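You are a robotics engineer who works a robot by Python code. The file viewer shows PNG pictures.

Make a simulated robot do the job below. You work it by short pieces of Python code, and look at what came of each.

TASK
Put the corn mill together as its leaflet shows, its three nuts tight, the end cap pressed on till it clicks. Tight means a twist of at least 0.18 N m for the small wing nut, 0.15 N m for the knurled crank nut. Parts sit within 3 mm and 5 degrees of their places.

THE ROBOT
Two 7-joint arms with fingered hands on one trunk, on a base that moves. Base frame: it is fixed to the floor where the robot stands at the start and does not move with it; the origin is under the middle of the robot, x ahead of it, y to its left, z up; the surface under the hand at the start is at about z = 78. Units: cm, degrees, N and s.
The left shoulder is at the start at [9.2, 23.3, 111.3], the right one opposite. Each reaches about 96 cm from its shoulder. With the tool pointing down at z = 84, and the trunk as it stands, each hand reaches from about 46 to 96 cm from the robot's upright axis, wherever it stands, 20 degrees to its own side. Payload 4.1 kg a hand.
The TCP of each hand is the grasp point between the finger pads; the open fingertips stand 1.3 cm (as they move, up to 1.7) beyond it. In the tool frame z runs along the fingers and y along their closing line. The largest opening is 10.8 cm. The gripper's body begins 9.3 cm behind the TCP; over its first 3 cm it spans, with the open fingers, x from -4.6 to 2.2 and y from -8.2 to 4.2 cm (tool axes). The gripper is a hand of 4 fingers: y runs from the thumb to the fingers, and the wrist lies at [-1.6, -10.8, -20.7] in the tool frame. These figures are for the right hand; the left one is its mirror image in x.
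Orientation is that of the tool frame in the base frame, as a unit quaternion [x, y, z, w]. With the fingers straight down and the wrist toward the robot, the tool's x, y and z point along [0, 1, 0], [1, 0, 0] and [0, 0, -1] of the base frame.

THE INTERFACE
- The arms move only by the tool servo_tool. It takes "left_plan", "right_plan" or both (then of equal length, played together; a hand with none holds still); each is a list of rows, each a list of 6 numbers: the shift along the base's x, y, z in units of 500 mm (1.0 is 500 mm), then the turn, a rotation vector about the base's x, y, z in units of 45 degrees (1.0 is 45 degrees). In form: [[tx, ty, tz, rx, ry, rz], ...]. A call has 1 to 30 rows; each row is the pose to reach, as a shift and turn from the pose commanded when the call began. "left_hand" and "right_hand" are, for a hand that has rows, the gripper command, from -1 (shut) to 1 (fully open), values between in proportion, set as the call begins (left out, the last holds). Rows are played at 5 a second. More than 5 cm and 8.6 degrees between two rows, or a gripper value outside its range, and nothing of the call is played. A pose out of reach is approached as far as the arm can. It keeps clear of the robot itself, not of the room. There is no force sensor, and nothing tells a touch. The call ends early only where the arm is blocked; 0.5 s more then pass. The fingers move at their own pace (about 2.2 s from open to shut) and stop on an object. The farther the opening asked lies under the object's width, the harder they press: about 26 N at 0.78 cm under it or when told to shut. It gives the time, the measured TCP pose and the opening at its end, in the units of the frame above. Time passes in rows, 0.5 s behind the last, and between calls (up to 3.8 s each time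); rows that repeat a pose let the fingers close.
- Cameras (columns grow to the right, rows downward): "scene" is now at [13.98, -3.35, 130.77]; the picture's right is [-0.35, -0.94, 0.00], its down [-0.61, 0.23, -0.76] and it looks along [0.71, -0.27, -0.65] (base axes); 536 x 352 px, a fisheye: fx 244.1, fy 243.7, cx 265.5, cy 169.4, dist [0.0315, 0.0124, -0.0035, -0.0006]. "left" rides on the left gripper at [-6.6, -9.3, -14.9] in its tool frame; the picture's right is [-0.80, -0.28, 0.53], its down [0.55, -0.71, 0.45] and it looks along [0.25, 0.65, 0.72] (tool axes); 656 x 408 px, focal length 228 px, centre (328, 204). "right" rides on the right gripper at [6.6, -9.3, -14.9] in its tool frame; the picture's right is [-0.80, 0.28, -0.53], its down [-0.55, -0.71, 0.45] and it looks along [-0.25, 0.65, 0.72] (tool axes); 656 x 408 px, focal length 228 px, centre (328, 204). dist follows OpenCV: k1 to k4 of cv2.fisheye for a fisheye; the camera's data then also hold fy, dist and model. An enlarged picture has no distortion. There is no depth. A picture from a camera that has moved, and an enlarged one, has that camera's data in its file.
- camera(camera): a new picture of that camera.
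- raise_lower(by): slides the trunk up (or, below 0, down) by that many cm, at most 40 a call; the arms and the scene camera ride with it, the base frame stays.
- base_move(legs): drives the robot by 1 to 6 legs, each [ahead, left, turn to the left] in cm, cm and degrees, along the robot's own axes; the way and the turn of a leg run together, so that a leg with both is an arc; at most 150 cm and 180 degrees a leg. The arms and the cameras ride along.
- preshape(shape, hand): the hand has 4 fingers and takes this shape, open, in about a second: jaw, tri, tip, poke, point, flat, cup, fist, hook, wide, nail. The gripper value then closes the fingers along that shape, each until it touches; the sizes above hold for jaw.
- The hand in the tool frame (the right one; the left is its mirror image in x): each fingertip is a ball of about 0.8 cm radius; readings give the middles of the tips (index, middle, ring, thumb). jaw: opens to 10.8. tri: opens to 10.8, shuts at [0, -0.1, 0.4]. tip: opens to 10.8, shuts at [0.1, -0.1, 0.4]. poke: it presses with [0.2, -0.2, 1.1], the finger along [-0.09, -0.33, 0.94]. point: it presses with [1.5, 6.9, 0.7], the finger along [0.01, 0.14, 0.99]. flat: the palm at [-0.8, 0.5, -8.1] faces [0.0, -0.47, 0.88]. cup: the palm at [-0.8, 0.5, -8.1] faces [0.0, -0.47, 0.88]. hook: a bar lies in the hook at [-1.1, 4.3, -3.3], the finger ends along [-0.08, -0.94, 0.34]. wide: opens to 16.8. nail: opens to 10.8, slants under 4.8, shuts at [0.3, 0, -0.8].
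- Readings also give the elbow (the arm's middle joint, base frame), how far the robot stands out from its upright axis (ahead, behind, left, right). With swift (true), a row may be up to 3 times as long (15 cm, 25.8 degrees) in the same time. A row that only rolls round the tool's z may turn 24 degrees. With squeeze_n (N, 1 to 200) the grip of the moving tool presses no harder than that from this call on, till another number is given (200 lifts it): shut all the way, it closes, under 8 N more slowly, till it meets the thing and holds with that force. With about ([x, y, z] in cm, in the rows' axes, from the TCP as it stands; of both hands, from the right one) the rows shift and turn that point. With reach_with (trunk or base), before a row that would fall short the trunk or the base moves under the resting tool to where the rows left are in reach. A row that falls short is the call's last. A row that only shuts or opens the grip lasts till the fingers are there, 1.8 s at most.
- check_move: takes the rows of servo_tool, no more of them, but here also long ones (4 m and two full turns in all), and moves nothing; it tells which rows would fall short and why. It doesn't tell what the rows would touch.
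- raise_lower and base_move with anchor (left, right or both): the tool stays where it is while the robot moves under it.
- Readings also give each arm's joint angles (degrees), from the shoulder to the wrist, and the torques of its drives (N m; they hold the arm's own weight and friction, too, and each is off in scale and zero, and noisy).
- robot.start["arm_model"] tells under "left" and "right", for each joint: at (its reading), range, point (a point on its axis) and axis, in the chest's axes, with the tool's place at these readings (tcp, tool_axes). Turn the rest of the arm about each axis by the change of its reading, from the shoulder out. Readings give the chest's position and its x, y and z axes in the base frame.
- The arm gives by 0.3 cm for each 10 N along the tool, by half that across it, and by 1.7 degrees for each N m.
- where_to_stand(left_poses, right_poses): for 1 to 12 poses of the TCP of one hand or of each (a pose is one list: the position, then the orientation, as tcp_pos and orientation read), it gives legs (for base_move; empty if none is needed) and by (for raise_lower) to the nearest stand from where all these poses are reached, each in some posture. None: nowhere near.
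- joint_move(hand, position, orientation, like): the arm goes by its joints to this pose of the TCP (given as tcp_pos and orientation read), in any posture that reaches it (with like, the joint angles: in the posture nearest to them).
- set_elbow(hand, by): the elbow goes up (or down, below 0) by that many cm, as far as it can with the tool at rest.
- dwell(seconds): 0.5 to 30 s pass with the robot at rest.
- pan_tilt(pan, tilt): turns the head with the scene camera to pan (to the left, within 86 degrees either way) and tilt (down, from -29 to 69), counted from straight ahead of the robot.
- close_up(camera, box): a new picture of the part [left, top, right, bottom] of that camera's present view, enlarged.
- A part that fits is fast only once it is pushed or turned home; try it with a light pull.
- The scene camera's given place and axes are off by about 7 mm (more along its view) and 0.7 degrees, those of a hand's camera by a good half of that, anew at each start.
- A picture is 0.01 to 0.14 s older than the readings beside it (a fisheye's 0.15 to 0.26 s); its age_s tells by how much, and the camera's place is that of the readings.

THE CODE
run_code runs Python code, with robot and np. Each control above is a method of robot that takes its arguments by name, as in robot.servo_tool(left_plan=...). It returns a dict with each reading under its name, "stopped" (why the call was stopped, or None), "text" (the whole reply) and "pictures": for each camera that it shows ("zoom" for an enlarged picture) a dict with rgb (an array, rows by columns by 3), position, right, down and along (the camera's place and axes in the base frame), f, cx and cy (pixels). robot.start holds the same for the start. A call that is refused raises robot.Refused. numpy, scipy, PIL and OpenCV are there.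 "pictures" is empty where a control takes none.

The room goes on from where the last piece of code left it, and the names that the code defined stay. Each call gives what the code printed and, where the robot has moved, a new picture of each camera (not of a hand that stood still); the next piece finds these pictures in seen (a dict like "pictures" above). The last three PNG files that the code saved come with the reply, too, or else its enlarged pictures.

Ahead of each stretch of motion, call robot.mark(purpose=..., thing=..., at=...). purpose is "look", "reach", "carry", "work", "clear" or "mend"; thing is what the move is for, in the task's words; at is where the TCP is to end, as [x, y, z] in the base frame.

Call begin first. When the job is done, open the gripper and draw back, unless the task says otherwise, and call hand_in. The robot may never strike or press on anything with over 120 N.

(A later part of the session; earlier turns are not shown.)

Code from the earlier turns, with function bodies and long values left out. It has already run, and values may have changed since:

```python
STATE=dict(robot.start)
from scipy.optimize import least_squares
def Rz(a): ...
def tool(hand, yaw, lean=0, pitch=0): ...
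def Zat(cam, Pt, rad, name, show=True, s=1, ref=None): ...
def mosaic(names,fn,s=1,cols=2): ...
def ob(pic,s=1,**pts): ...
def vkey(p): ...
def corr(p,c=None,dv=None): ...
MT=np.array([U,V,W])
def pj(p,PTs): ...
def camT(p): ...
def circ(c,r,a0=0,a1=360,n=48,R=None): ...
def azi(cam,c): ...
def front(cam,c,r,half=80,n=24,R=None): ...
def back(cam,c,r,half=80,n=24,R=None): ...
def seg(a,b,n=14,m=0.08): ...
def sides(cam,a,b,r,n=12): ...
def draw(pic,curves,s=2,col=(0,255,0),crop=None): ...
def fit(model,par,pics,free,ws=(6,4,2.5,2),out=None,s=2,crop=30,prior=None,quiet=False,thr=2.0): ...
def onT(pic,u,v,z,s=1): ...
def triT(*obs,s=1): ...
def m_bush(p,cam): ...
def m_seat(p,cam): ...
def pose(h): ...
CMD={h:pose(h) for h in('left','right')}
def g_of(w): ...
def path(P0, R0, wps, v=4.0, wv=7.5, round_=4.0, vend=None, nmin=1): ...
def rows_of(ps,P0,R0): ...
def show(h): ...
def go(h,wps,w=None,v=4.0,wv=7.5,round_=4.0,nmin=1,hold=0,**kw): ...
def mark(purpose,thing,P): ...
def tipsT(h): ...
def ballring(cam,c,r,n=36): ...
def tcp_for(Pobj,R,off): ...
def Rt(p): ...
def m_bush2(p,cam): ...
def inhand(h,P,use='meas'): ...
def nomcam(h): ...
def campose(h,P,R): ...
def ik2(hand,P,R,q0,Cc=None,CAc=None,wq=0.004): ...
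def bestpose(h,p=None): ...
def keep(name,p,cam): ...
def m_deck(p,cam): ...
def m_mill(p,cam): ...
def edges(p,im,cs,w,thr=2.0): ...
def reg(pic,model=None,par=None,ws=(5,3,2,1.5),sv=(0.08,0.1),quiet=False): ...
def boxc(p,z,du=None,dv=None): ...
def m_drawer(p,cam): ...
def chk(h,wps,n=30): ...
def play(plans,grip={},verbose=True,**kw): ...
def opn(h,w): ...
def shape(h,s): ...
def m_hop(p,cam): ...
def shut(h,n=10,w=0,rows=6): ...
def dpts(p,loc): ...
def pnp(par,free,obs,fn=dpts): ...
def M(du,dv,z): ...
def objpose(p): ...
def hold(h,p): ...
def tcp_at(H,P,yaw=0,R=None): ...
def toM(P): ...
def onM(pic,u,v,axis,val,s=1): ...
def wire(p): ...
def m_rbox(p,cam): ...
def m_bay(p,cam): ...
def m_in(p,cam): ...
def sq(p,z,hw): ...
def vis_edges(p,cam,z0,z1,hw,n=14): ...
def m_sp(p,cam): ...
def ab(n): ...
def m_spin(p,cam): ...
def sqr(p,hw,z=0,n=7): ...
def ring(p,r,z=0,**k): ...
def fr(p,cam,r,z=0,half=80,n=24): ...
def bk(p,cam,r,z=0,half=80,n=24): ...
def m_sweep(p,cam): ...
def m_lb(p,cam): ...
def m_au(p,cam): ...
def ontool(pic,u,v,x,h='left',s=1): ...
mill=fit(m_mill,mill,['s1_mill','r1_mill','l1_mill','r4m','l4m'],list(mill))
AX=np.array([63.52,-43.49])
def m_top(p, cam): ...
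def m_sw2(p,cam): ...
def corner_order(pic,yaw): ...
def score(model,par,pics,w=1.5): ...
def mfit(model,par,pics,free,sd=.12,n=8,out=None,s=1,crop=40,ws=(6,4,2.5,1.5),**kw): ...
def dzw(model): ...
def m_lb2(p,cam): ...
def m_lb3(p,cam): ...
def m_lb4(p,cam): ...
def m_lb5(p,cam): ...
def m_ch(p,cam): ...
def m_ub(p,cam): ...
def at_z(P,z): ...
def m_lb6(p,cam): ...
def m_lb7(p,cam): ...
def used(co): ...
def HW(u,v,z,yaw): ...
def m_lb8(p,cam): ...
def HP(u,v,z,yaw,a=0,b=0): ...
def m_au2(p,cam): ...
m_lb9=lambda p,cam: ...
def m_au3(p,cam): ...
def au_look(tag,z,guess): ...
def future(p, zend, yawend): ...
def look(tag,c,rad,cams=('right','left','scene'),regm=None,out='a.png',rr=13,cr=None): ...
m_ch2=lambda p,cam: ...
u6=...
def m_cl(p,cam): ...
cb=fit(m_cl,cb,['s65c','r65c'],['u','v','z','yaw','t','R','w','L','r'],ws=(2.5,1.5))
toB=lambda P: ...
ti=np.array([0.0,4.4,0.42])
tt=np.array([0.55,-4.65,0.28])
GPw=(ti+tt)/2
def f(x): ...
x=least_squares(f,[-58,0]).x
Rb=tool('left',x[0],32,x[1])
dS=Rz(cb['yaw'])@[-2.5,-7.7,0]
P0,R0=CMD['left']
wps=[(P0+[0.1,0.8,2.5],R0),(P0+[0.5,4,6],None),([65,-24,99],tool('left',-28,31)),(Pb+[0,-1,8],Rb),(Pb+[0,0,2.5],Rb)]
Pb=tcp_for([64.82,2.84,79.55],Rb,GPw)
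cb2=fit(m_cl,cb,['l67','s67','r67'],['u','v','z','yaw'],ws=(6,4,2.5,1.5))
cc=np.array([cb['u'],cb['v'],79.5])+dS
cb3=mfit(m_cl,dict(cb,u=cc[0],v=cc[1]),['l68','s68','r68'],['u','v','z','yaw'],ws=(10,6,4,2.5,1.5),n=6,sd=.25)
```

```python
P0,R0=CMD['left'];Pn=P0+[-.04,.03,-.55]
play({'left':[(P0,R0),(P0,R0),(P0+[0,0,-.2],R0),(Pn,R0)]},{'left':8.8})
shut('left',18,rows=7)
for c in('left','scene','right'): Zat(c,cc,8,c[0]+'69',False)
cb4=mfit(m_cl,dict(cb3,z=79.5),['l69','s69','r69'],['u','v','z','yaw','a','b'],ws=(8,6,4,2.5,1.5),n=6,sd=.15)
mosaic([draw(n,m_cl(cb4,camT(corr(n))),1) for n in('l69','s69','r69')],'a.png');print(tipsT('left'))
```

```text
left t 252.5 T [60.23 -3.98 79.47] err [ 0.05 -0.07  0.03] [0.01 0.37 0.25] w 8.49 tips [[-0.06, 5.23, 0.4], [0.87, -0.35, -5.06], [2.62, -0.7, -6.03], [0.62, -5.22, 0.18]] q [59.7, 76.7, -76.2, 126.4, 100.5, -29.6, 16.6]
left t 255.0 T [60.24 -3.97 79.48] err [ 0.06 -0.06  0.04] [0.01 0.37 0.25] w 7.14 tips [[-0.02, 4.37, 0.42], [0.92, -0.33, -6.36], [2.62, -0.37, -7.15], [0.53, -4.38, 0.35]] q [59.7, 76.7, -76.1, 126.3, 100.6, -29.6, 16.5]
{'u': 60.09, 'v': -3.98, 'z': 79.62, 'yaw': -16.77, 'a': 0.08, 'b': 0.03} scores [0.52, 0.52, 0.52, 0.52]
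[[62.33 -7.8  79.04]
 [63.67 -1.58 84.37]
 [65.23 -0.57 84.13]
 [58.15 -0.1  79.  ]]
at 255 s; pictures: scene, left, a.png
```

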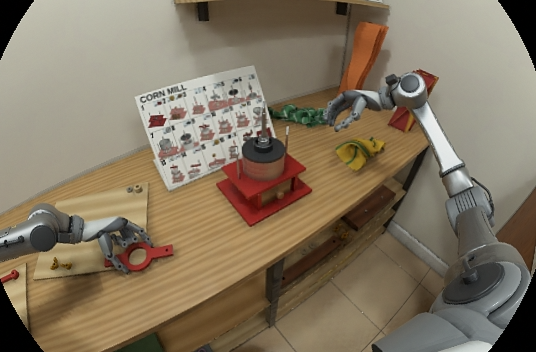

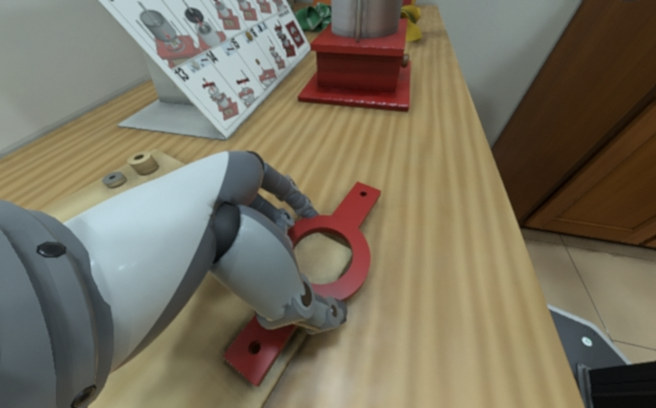

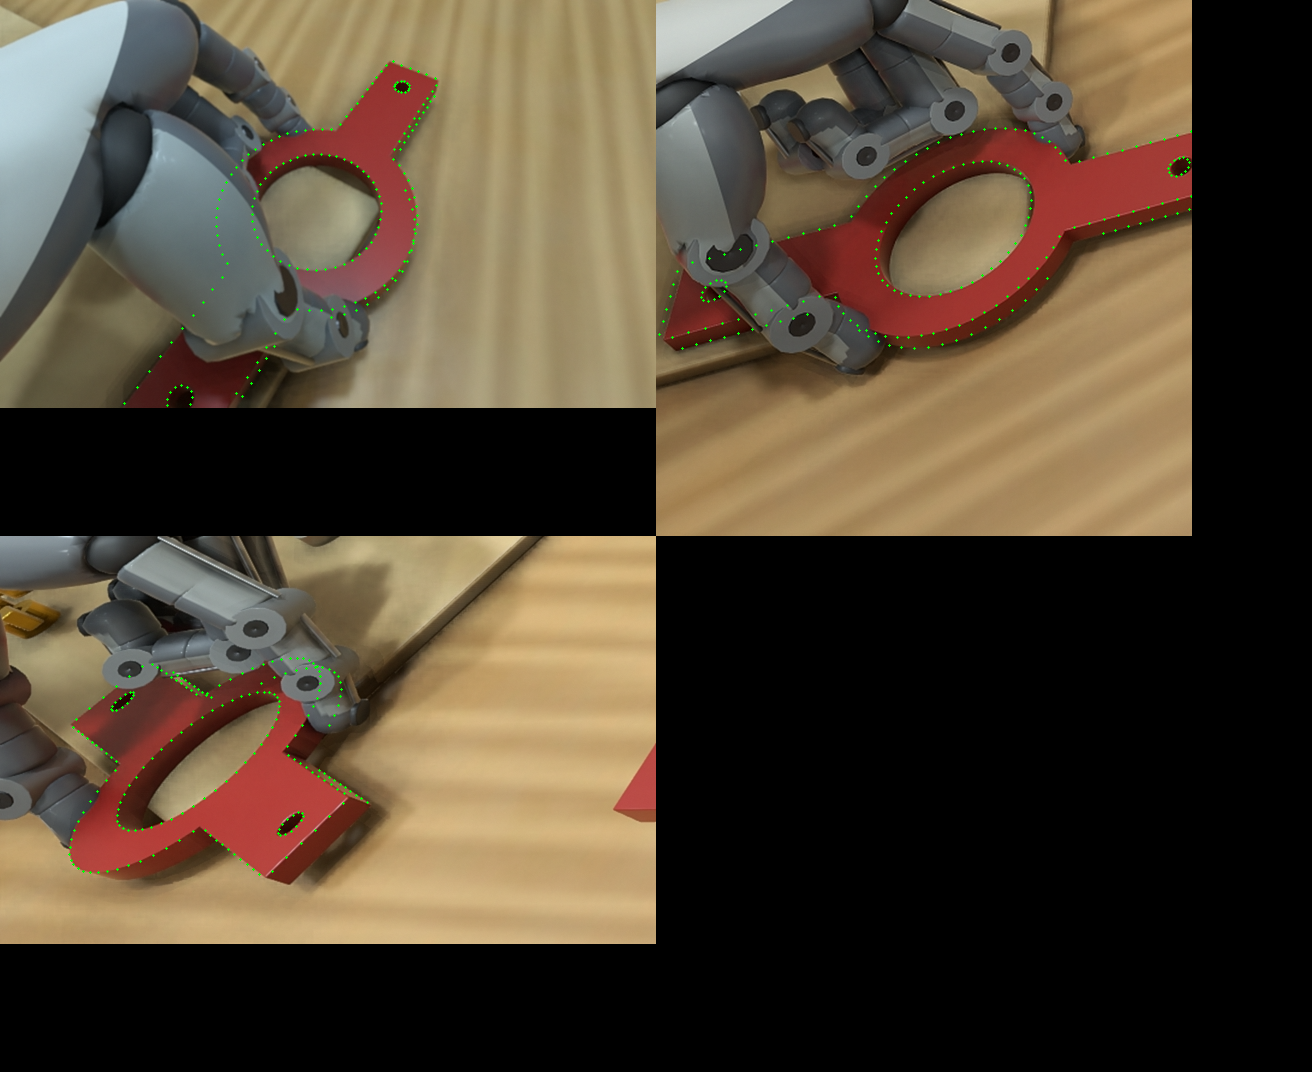

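```python
H=hold('left',dict(cb4,u=60.15,v=-3.97,z=79.55,a=0,b=0));SX=np.array([mill['u'],mill['v']]);ym=mill['yaw']
wps=[HP(60.3,-4.2,85,-16.8),HP(62,-14,103,-10),HP(63.3,-35,109.8,-1),HP(*SX,109.8,ym),HP(*SX,98.3,ym)]
chk('left',wps+[HP(*SX,93.8,ym)])
mark('carry','clamp bar',HP(*SX,93.8,ym)[0])
go('left',wps,v=3.3,round_=3)
look('70',[AX[0],AX[1],97],10.5,out=None)
cb5=mfit(m_cl,dict(cb4,u=SX[0],v=SX[1],z=98.3,yaw=ym),['l70','s70','r70'],['u','v','z','yaw','a','b'],ws=(12,8,6,4,2.5,1.5),n=10,sd=.2)
mosaic([draw(n,m_cl(cb5,camT(corr(n))),1) for n in('r70','l70','s70')],'a.png')
```

```text
11 rows: every row is in reach
left t 260.1 T [ 63.64 -43.65  98.04] err [ 0.12 -0.23 -0.15] [-0.08 -0.05 -0.01] w 7.11 tips [[-0.15, 4.39, 0.39], [0.92, -0.33, -6.36], [2.62, -0.37, -7.15], [0.53, -4.38, 0.35]] q [94.6, 30.8, -80.5, 98.5, 70.5, -41.8, 84.6]
r70 [ 0.03  0.02 -0.03  0.03  0.04 -0.02] l70 [-0.01  0.02 -0.09 -0.01  0.01  0.05] s70 [-0.21  0.01 -0.02 -0.01  0.07  0.06] 
{'u': 63.54, 'v': -43.62, 'z': 98.19, 'yaw': 0.11, 'a': -0.8, 'b': 0.36} scores [0.64, 0.64, 0.64, 0.64]
at 260 s; pictures: scene, left, a.png
```

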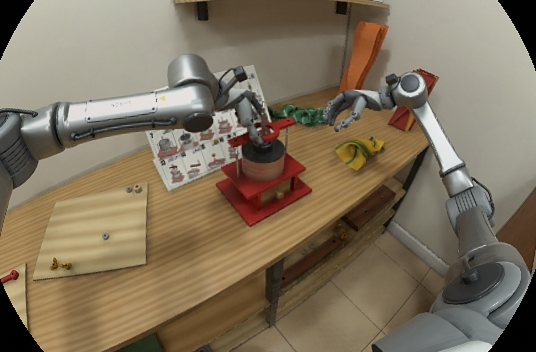

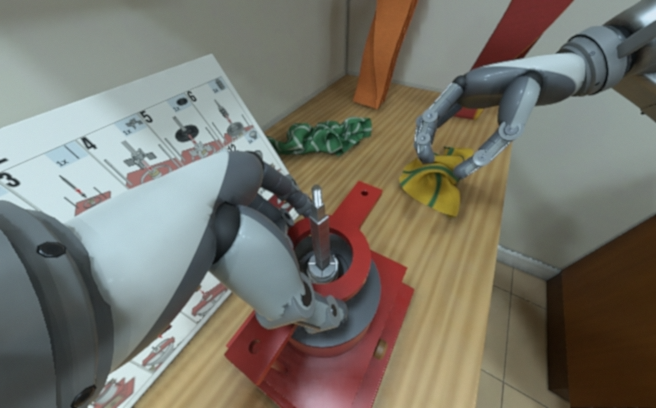

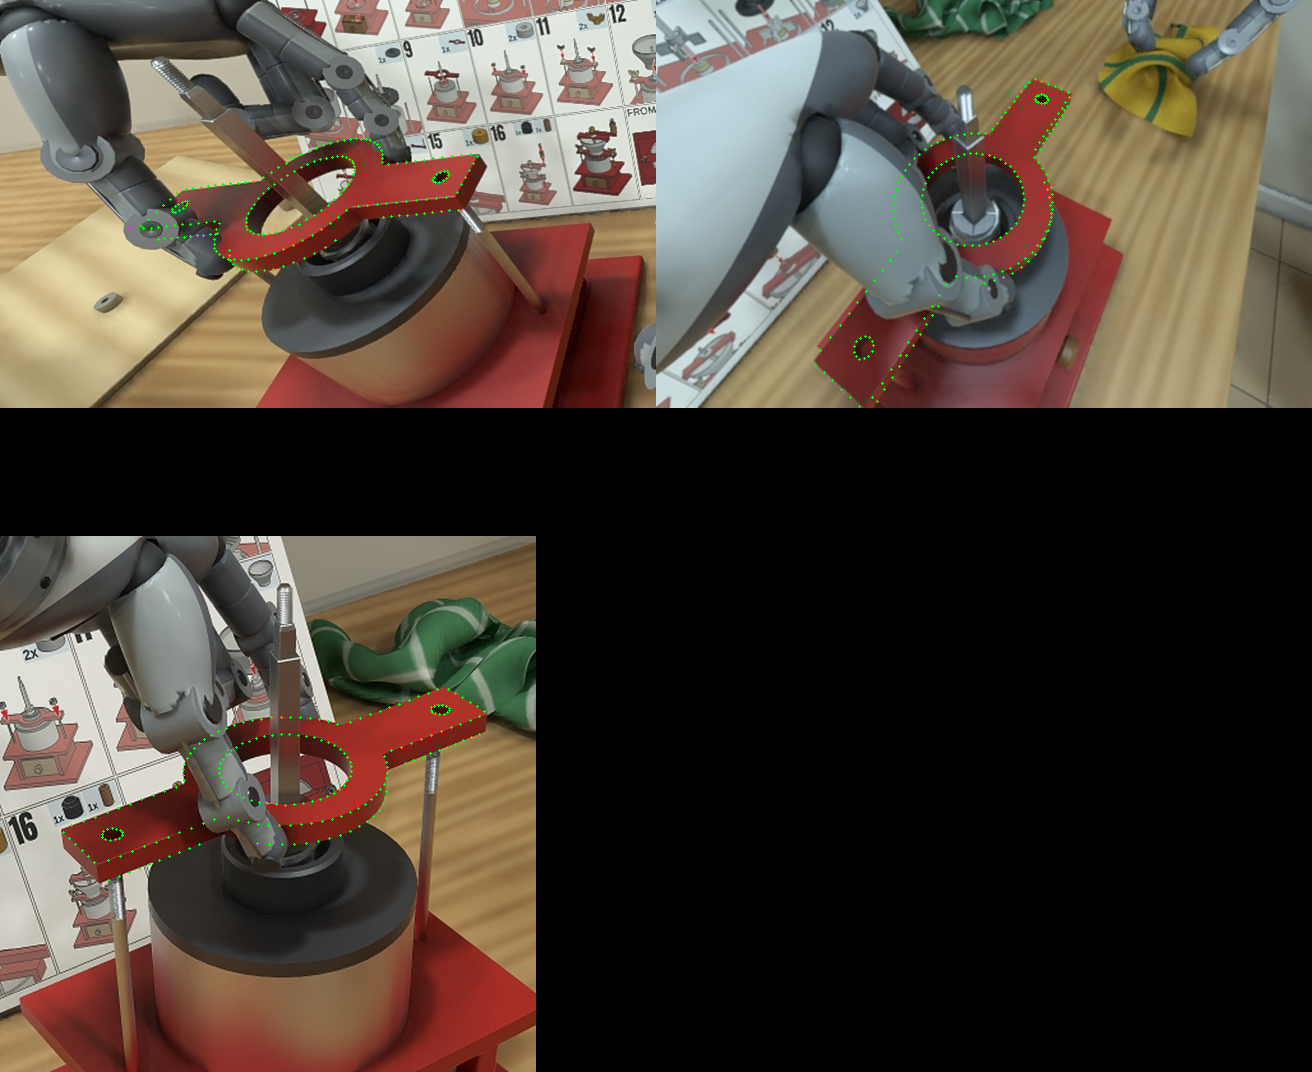

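```python
def m_studs(p,cam):
    o=[]
    for j in(1,-1):
        if j==1 and cam[1]<-55 and cam[0]>35: z0,z1=p.get('zl',(91.5,94))
        else: z0,z1=p.get('zs',(88,95.5))
        a=dpts(dict(u=p['u'],v=p['v'],z=0,yaw=p['yaw']),[[0,j*p['sd'],z0],[0,j*p['sd'],z1]]);o+=sides(cam,a[0],a[1],.285,16)
    return o
st=fit(m_studs,dict(u=mill['u'],v=mill['v'],yaw=ym,sd=7.81),['r70','s70'],['u','v','yaw'],ws=(3,2,1.5),out='a.png',s=2)
cb6=fit(dzw(m_cl),dict(cb5,dz=0),['s70','r70'],['u','v','z','yaw','a','b','dz'],ws=(2.5,1.5))
cb7=fit(m_cl,cb5,['s70','r70'],['u','v','z','yaw','a','b'],ws=(2.5,1.5))
```

```text
{'u': 63.52, 'v': -43.49, 'yaw': 0.99} med px 0.24
{'u': 63.56, 'v': -43.6, 'z': 98.2, 'yaw': 0.03, 'a': -0.88, 'b': 0.26, 'dz': -0.05} med px 0.25
{'u': 63.57, 'v': -43.61, 'z': 98.18, 'yaw': -0.06, 'a': -0.88, 'b': 0.27} med px 0.29
at 260 s; pictures: a.png
```

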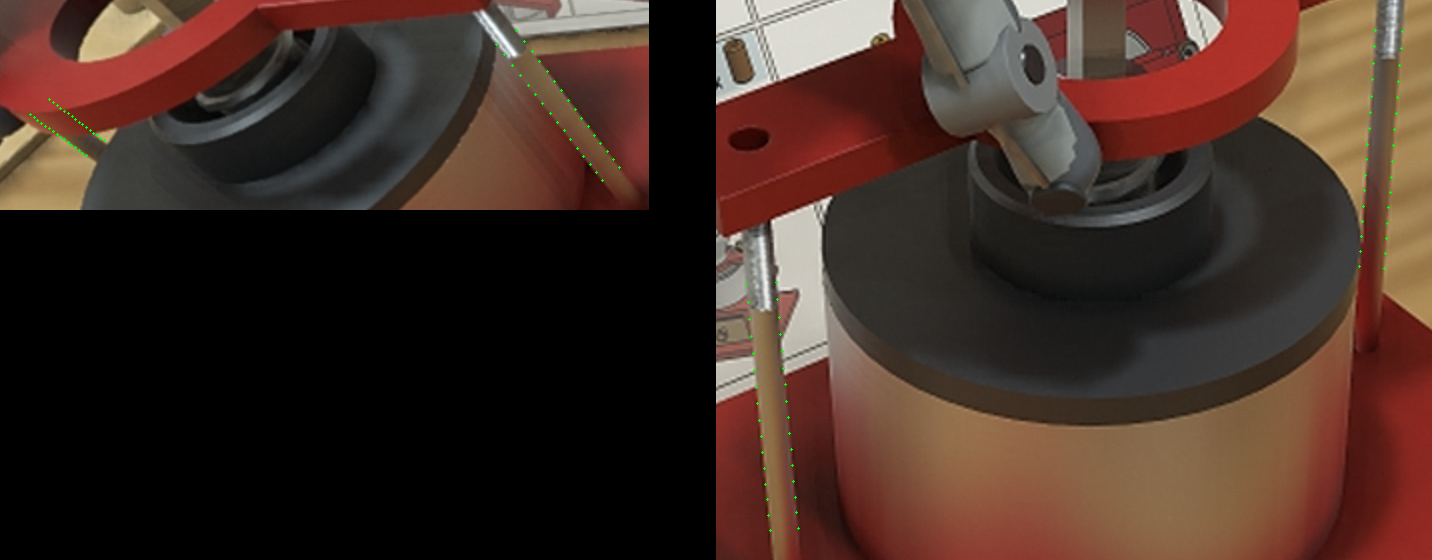

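```python
H=hold('left',cb6);SX=np.array([63.52,-43.49]);ym=.99
play({'left':[HP(*SX,z,ym) for z in(98.15,98.0,97.8,97.55,97.3,97.0,96.7)]})
look('71',[AX[0],AX[1],96],10.5,out=None)
cb5=mfit(m_cl,dict(cb4,u=SX[0],v=SX[1],z=96.7,yaw=ym),['l71','s71','r71'],['u','v','z','yaw','a','b'],ws=(12,8,6,4,2.5,1.5),n=8,sd=.2)
mosaic([draw(n,m_cl(cb5,camT(corr(n))),1) for n in('r71','l71','s71')],'a.png')
```

```text
left t 262.0 T [ 63.52 -43.44  96.57] err [ 0.04 -0.13 -0.12] [-0.02 -0.05 -0.03] w 7.11 tips [[-0.03, 4.29, 0.49], [0.92, -0.33, -6.36], [2.62, -0.37, -7.15], [0.53, -4.38, 0.35]] q [93.5, 30.5, -81.2, 99.3, 67.5, -42.6, 87.1]
r71 [-0.01  0.03 -0.05 -0.01 -0.01 -0.04] l71 [-0.01 -0.   -0.01  0.02 -0.   -0.  ] s71 [-0.18  0.01 -0.03 -0.01  0.03  0.05] 
{'u': 63.5, 'v': -43.41, 'z': 96.68, 'yaw': 1.68, 'a': 0.93, 'b': -0.19} scores [0.62, 0.62, 0.62, 0.62]
at 262 s; pictures: scene, left, a.png
```

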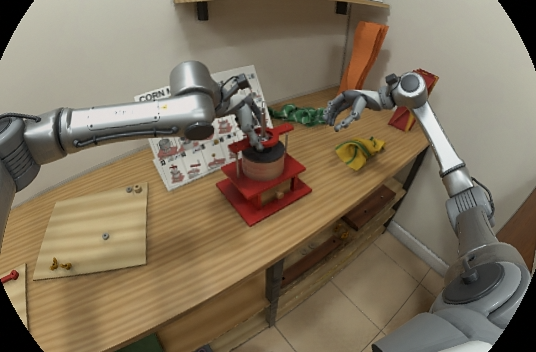

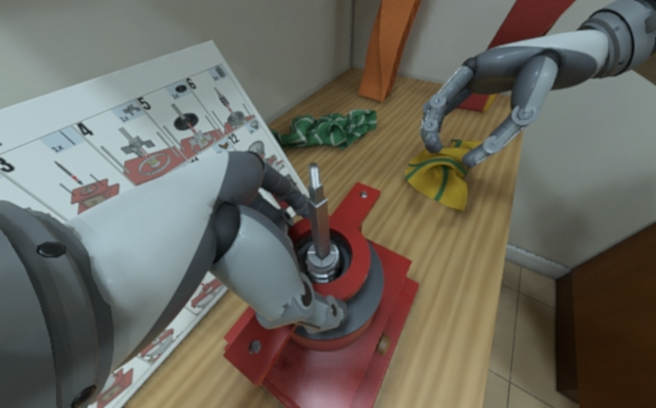

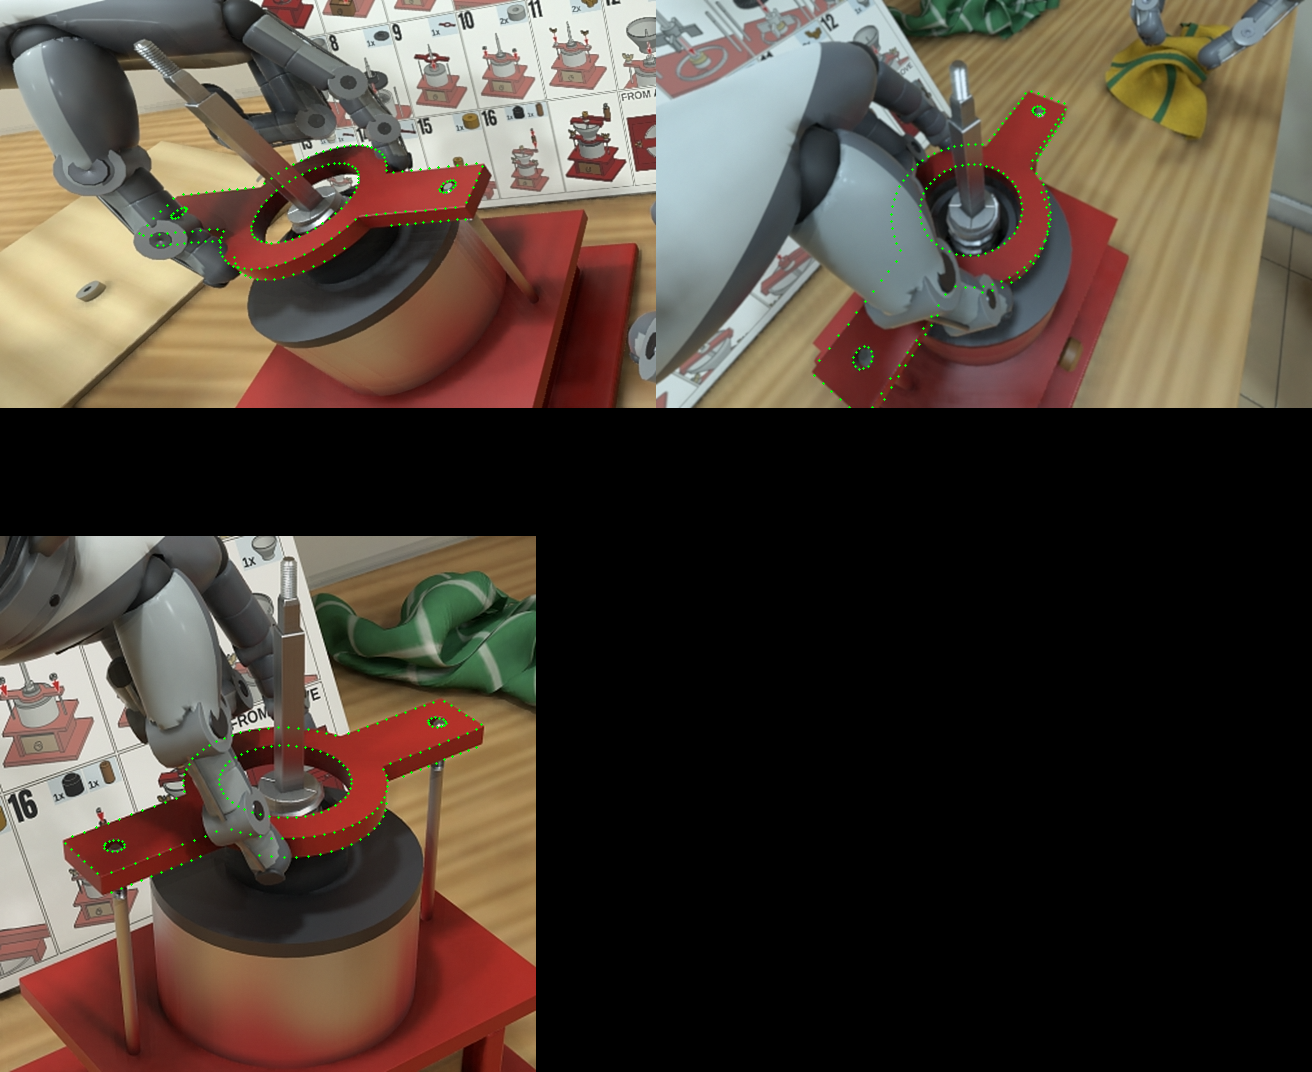

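```python
H=hold('left',dict(cb5,yaw=1.5,v=-43.44,a=.5,b=-.1))
go('left',[HP(*SX,94.5,ym)],v=.6)
mark('clear','clamp bar',CMD['left'][0]+[1.5,4,7])
opn('left',9.0)
look('72',[AX[0],AX[1],94],10.5,out=None)
cb8=mfit(m_cl,dict(cb4,u=SX[0],v=SX[1],z=93.85,yaw=ym),['l72','s72','r72'],['u','v','z','yaw','a','b'],ws=(12,8,6,4,2.5,1.5),n=8,sd=.2)
mosaic([draw(n,m_cl(cb8,camT(corr(n))),1) for n in('r72','l72','s72')],'a.png')
m_sp=lambda p,cam:[ring(p,p['R'],n=36),ring(p,p['r'],n=18),fr(p,cam,p['R'],-p['H'],65,14)]
sp1=dict(u=71.03,v=3.11,z=79.44,R=.95,r=.35,H=.88);sp2=dict(sp1,u=85.52,v=-7.29)
for c in('scene','right'): Zat(c,[71.03,3.11,79],2,c[0]+'72a',False)
sp1=mfit(m_sp,sp1,['s72a','r72a'],['u','v','z','R','r','H'],ws=(8,6,4,2.5,1.5),n=6,out='b.png',s=2)
```

```text
left t 263.7 T [ 63.51 -43.44  94.5 ] err [ 0.01 -0.07 -0.01] [0.11 0.31 0.37] w 7.06 tips [[-0.03, 4.29, 0.49], [0.92, -0.33, -6.36], [2.62, -0.37, -7.15], [0.53, -4.38, 0.35]] q [91.2, 29.8, -81.7, 99.0, 65.0, -41.7, 87.6]
left t 265.8 T [ 63.46 -43.4   94.41] err [-0.04 -0.04 -0.1 ] [-0.1  -0.19 -0.  ] w 9.15 tips [[0.04, 5.28, 0.51], [0.83, -0.51, -5.24], [2.67, -0.74, -6.0], [0.61, -5.28, 0.25]] q [91.0, 29.9, -81.7, 99.1, 64.6, -41.4, 87.2]
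r72 [-0.01  0.06 -0.05  0.03  0.02 -0.02] l72 [-0.05  0.01 -0.02 -0.    0.01  0.02] s72 [-0.15  0.01 -0.06 -0.01  0.02  0.07] 
{'u': 63.52, 'v': -43.49, 'z': 93.82, 'yaw': 1.73, 'a': 0.11, 'b': 0.12} scores [0.64, 0.64, 0.64, 0.64]
{'u': 71.07, 'v': 3.18, 'z': 79.4, 'R': 1.0, 'r': 0.34, 'H': 0.8} scores [0.57, 0.56, 0.56, 0.56]
at 266 s; pictures: scene, left, a.png, b.png
```

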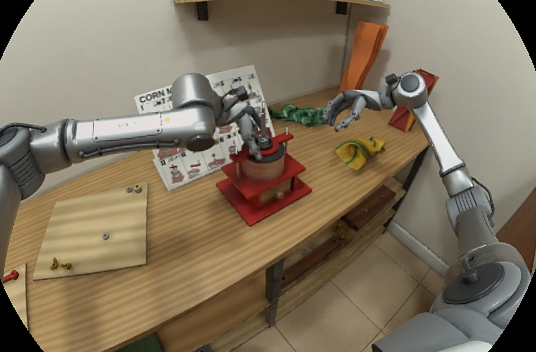

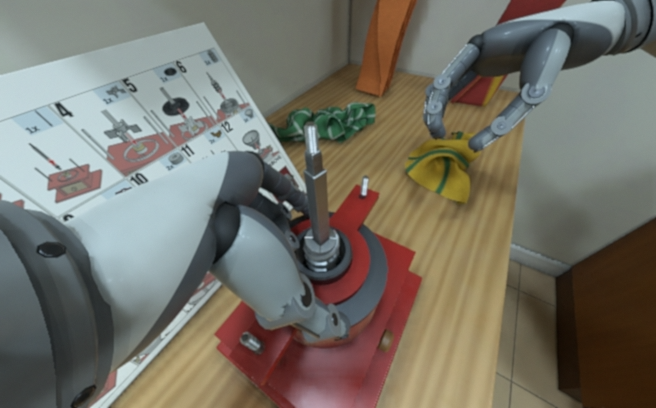

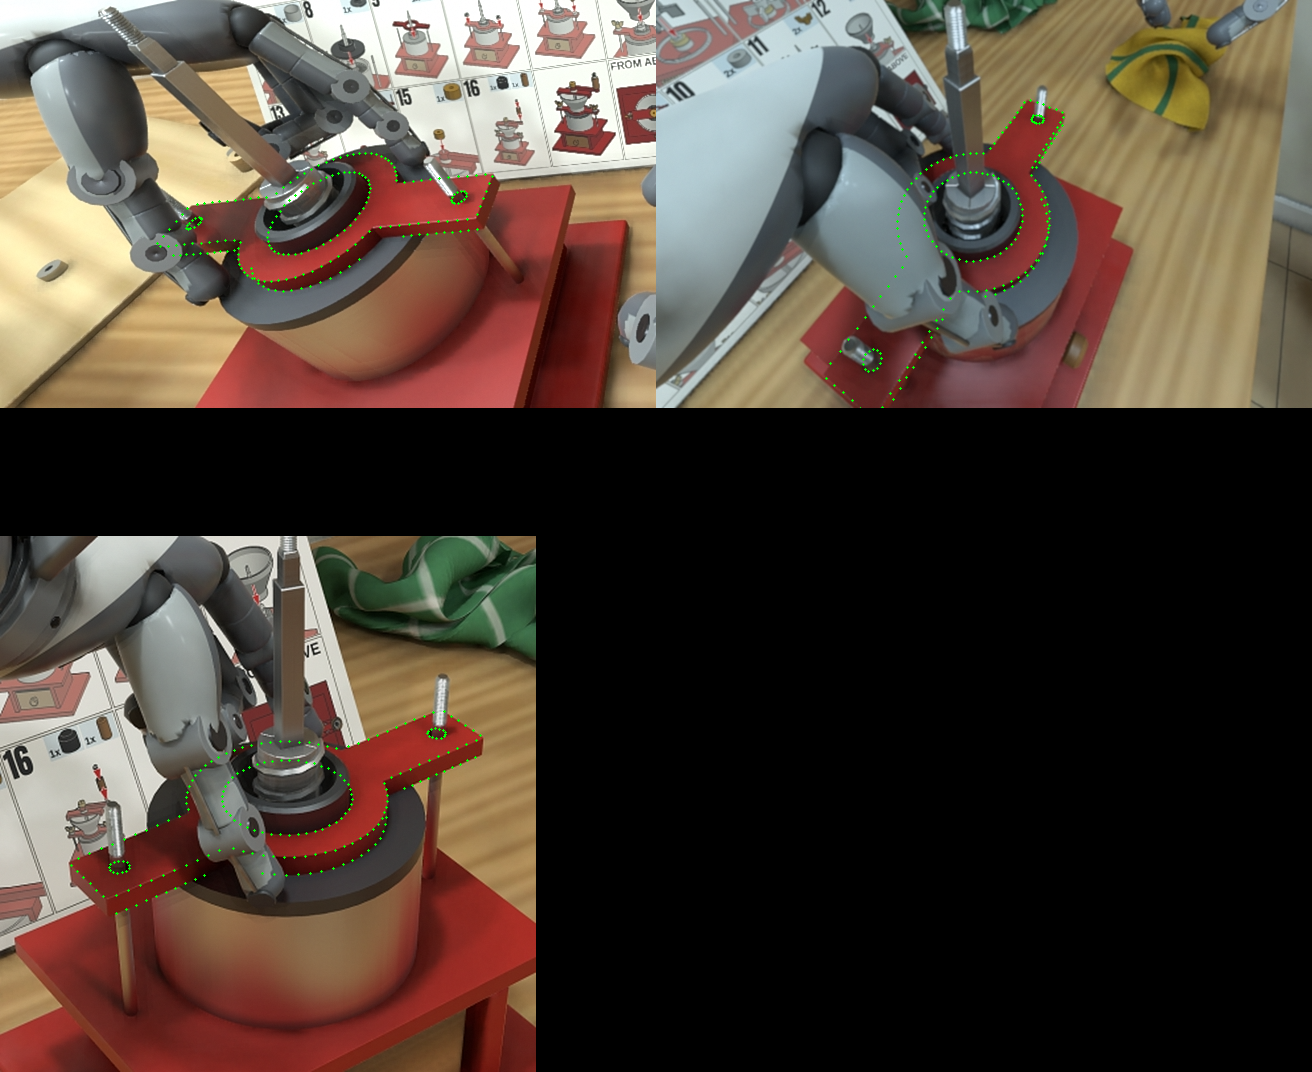

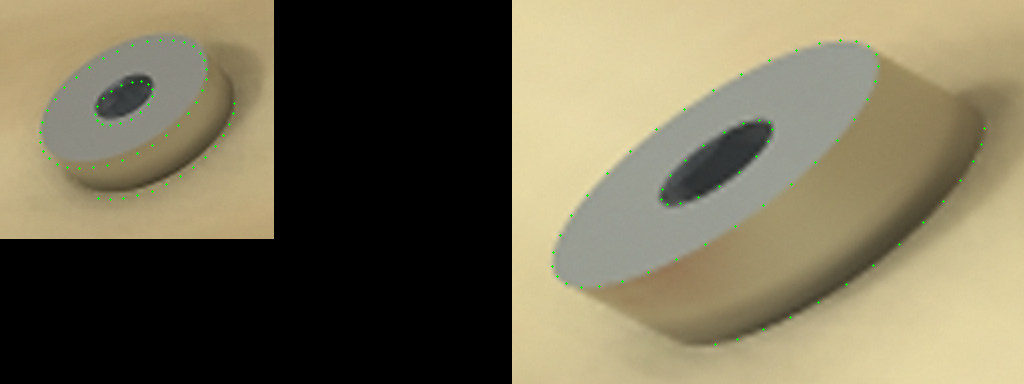

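```python
Rs=tool('left',-71,0)
P0,R0=CMD['left'];Ph=np.array([71.07,3.18,83.2])
wps=[(P0+[0.4,0.6,3],R0),(P0+[2.8,3.5,7],None),([69,-24,99],tool('left',-52,20)),(Ph+[0,-1,5],Rs),(Ph,Rs)]
chk('left',wps+[(Ph-[0,0,4],Rs),(M(0,7.82,101),Rs),(M(0,7.82,94),Rs)])
mark('reach','spacer',Ph-[0,0,4.3])
go('left',wps,v=4,round_=3)
shape('left','nail')
Ph2=Ph-[0,0,2.2]
play({'left':[(Ph+(Ph2-Ph)*t,Rs) for t in(.05,.15,.3,.5,.7,.85,.95,1,1)]},{'left':3.0})
for c in('left','scene','right'): Zat(c,[71.07,3.18,80.2],3.2,c[0]+'73',False)
s1=mfit(m_sp,sp1,['l73','s73','r73'],['u','v','z'],ws=(8,6,4,2.5,1.5),n=6)
mosaic([draw(n,m_sp(s1,camT(corr(n))),1) for n in('l73','s73','r73')],'a.png');print(tipsT('left'))
```

```text
15 rows: every row is in reach
left t 270.4 T [71.    3.13 83.18] err [-0.07 -0.05 -0.02] [0.14 0.29 0.09] w 9.15 tips [[0.04, 5.28, 0.51], [0.83, -0.51, -5.24], [2.67, -0.74, -6.0], [0.61, -5.28, 0.25]] q [72.5, 81.8, -84.5, 122.1, 88.4, -33.9, -0.6]
left t 271.3 T [71.    3.16 83.18] err [-0.07 -0.02 -0.02] [0.14 0.29 0.09] w 10.38 tips [[0.02, 6.07, 0.27], [0.83, -0.51, -5.24], [2.67, -0.74, -6.0], [0.72, -6.07, 0.22]] q [72.5, 81.8, -84.4, 122.1, 88.5, -33.9, -0.7]
left t 273.6 T [70.82  3.05 80.97] err [-0.25 -0.13 -0.03] [0.14 0.29 0.09] w 2.77 tips [[-0.05, 2.23, -0.63], [0.85, -0.35, -5.11], [2.67, -0.74, -6.0], [0.03, -2.28, -0.92]] q [72.3, 80.9, -87.3, 121.7, 85.8, -31.4, 0.4]
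{'u': 70.87, 'v': 3.11, 'z': 79.57} scores [0.44, 0.44, 0.43, 0.41]
[[71.51  0.92 81.59]
 [71.54  3.64 86.08]
 [73.13  4.61 86.96]
 [70.11  5.21 81.9 ]]
at 274 s; pictures: scene, left, a.png
```

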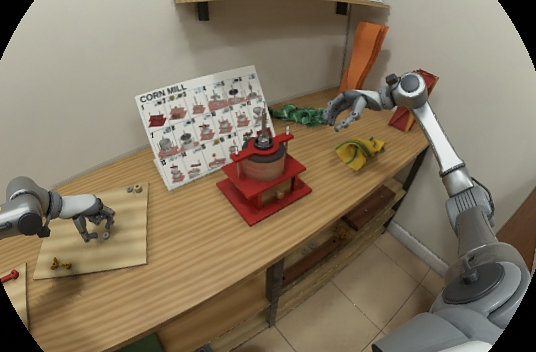

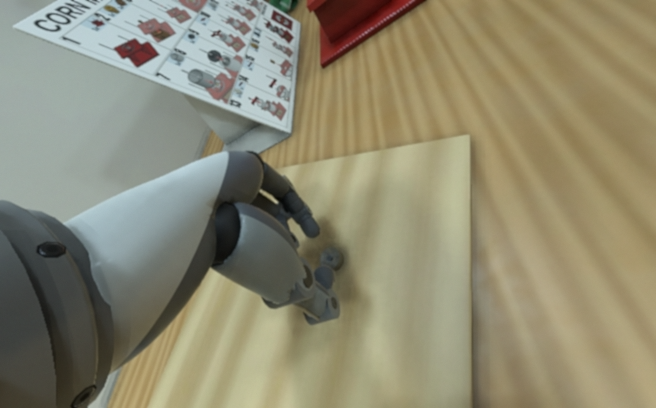

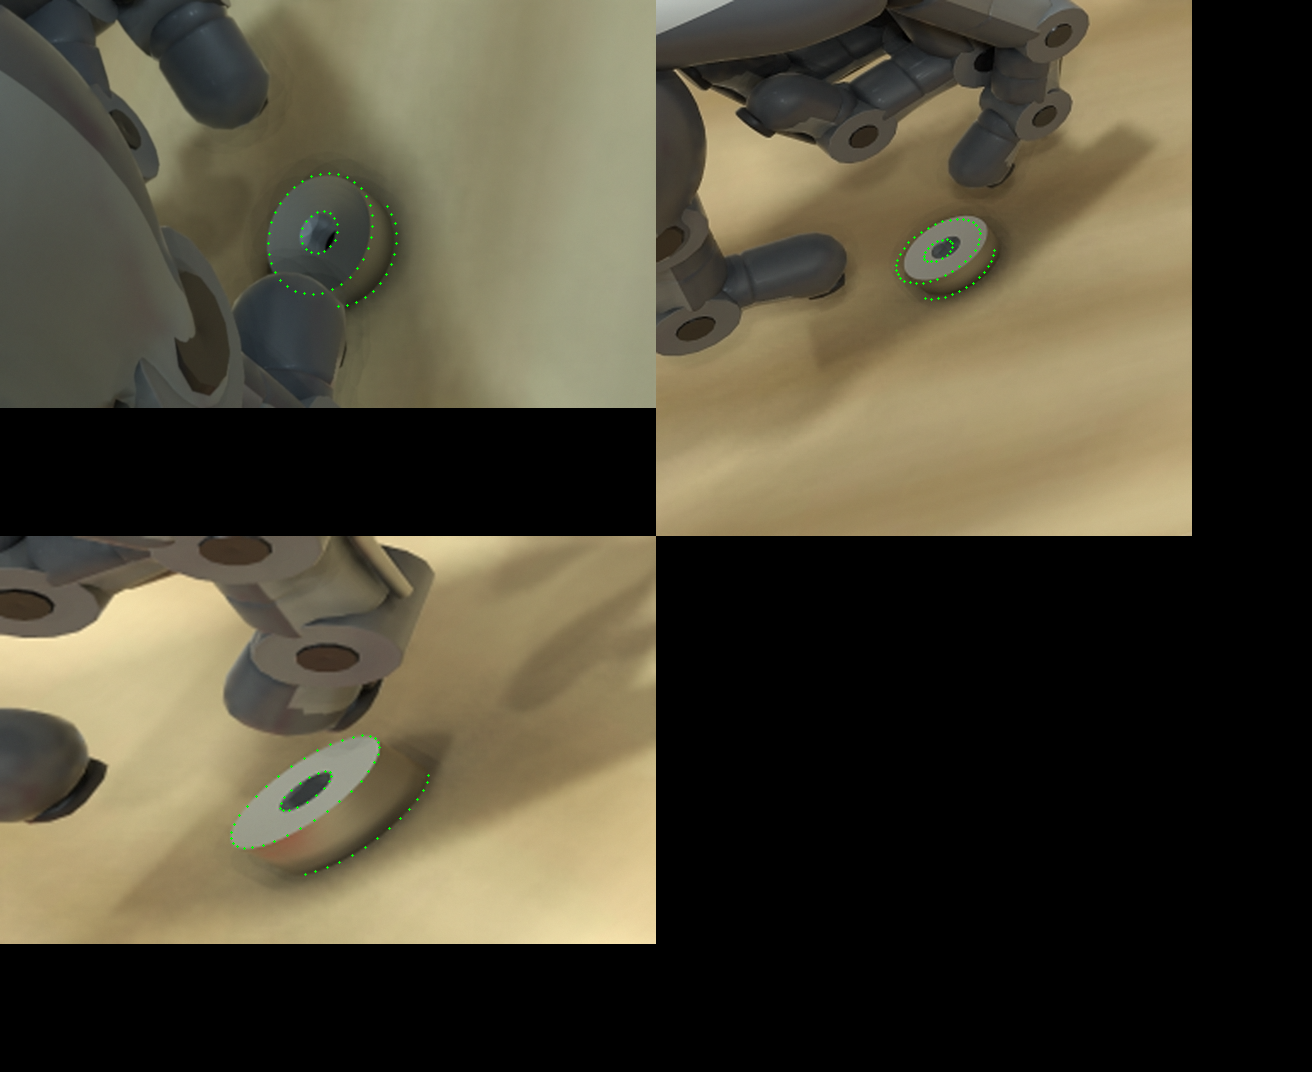

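```python
for zt in(79.35,79.45,79.55):
    a=fit(m_sp,dict(s1,z=zt),['l73'],['u','v'],ws=(10,6,4,2.5,1.5),quiet=True);print(zt,inhand('left',[a['u'],a['v'],zt]))
s2=mfit(m_sp,sp1,['s73','r73'],['u','v','z'],ws=(8,6,4,2.5,1.5),n=6);print(inhand('left',[s2['u'],s2['v'],s2['z']],'cmd'))
T_=tipsT('left');Tc=CMD['left'][0]+(np.array(STATE['left_fingertips'])@CMD['left'][1].T)@MT.T
ims=[]
for n in('l73','s73','r73'):
    c=camT(corr(n));TT=T_ if n[0]=='l' else Tc;ims.append(draw(n,[ballring(c,TT[0],.8),ballring(c,TT[3],.8)],1))
mosaic(ims,'a.png')
```

```text
79.35 [0.21 0.08 1.62]
79.45 [0.17 0.02 1.52]
79.55 [ 0.13 -0.04  1.42]
{'u': 70.79, 'v': 2.91, 'z': 79.66} scores [0.9, 0.9, 0.9, 0.9]
[-0.35  0.17  1.34]
at 274 s; pictures: a.png
```

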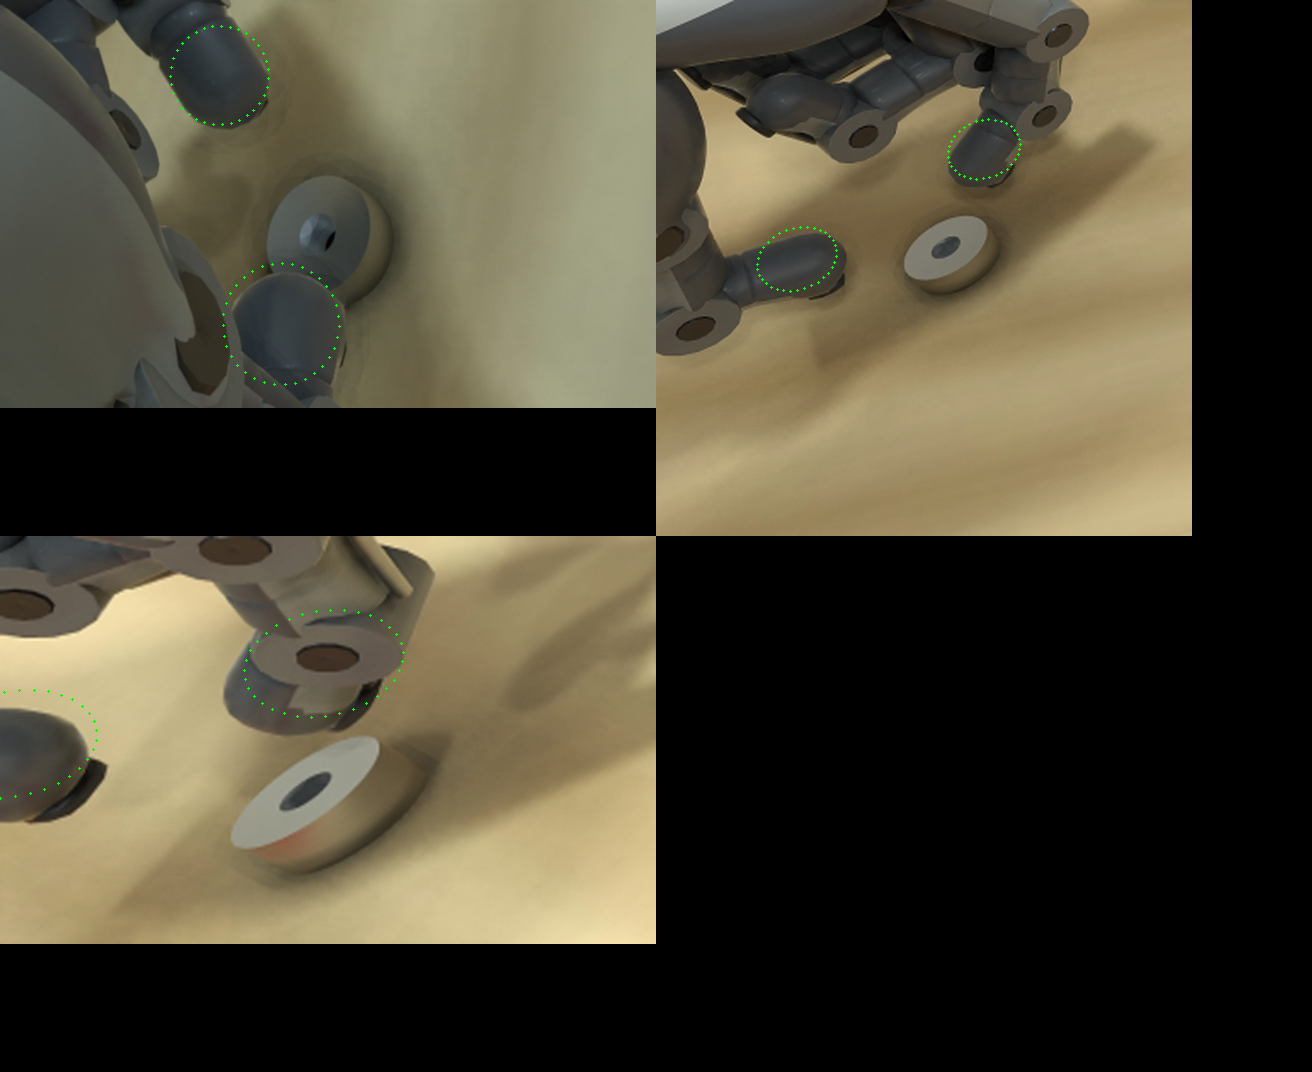

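```python
Rs=tool('left',-71,0,3)
P0=CMD['left'][0];Pd=P0+[0.05,0,-2.12]
go('left',[(Pd,Rs)],v=1.0,wv=2)
shut('left',5,rows=6)
for c in('left','scene','right'): Zat(c,[70.9,3.05,79.6],3,c[0]+'74',False)
mosaic(['l74','s74','r74'],'b.png')
mark('carry','spacer',M(0,7.82,94.2))
play({'left':[(Pd+[0,0,z],Rs) for z in(.3,.9,1.6,2.2,2.5)]})
for c in('left','scene','right'): Zat(c,[70.9,3.05,82],3,c[0]+'75',False)
mosaic(['l75','s75','r75'],'a.png')
```

```text
left t 274.7 T [71.09  3.19 78.9 ] err [-0.03  0.01  0.02] [-0.04  0.16 -0.03] w 2.98 tips [[-0.05, 2.23, -0.63], [0.85, -0.35, -5.11], [2.67, -0.74, -6.0], [0.03, -2.28, -0.92]] q [68.7, 80.5, -87.5, 120.9, 82.8, -26.3, -0.1]
left t 276.5 T [71.09  3.04 78.88] err [-0.03 -0.14  0.  ] [ 0.22  0.13 -0.02] w 1.59 tips [[-0.26, 1.38, -0.83], [0.92, -0.4, -5.94], [2.65, -0.63, -6.74], [-0.05, -1.66, -0.88]] q [68.6, 80.5, -87.5, 120.9, 82.7, -26.2, -0.1]
left t 277.8 T [71.1   3.26 81.32] err [-0.02  0.08 -0.06] [ 0.22  0.13 -0.02] w 1.52 tips [[-0.27, 1.33, -0.7], [0.95, -0.3, -6.14], [2.69, -0.57, -6.9], [-0.05, -1.66, -0.88]] q [70.7, 82.1, -86.1, 122.0, 86.5, -28.5, -1.4]
at 278 s; pictures: scene, left, b.png, a.png
```

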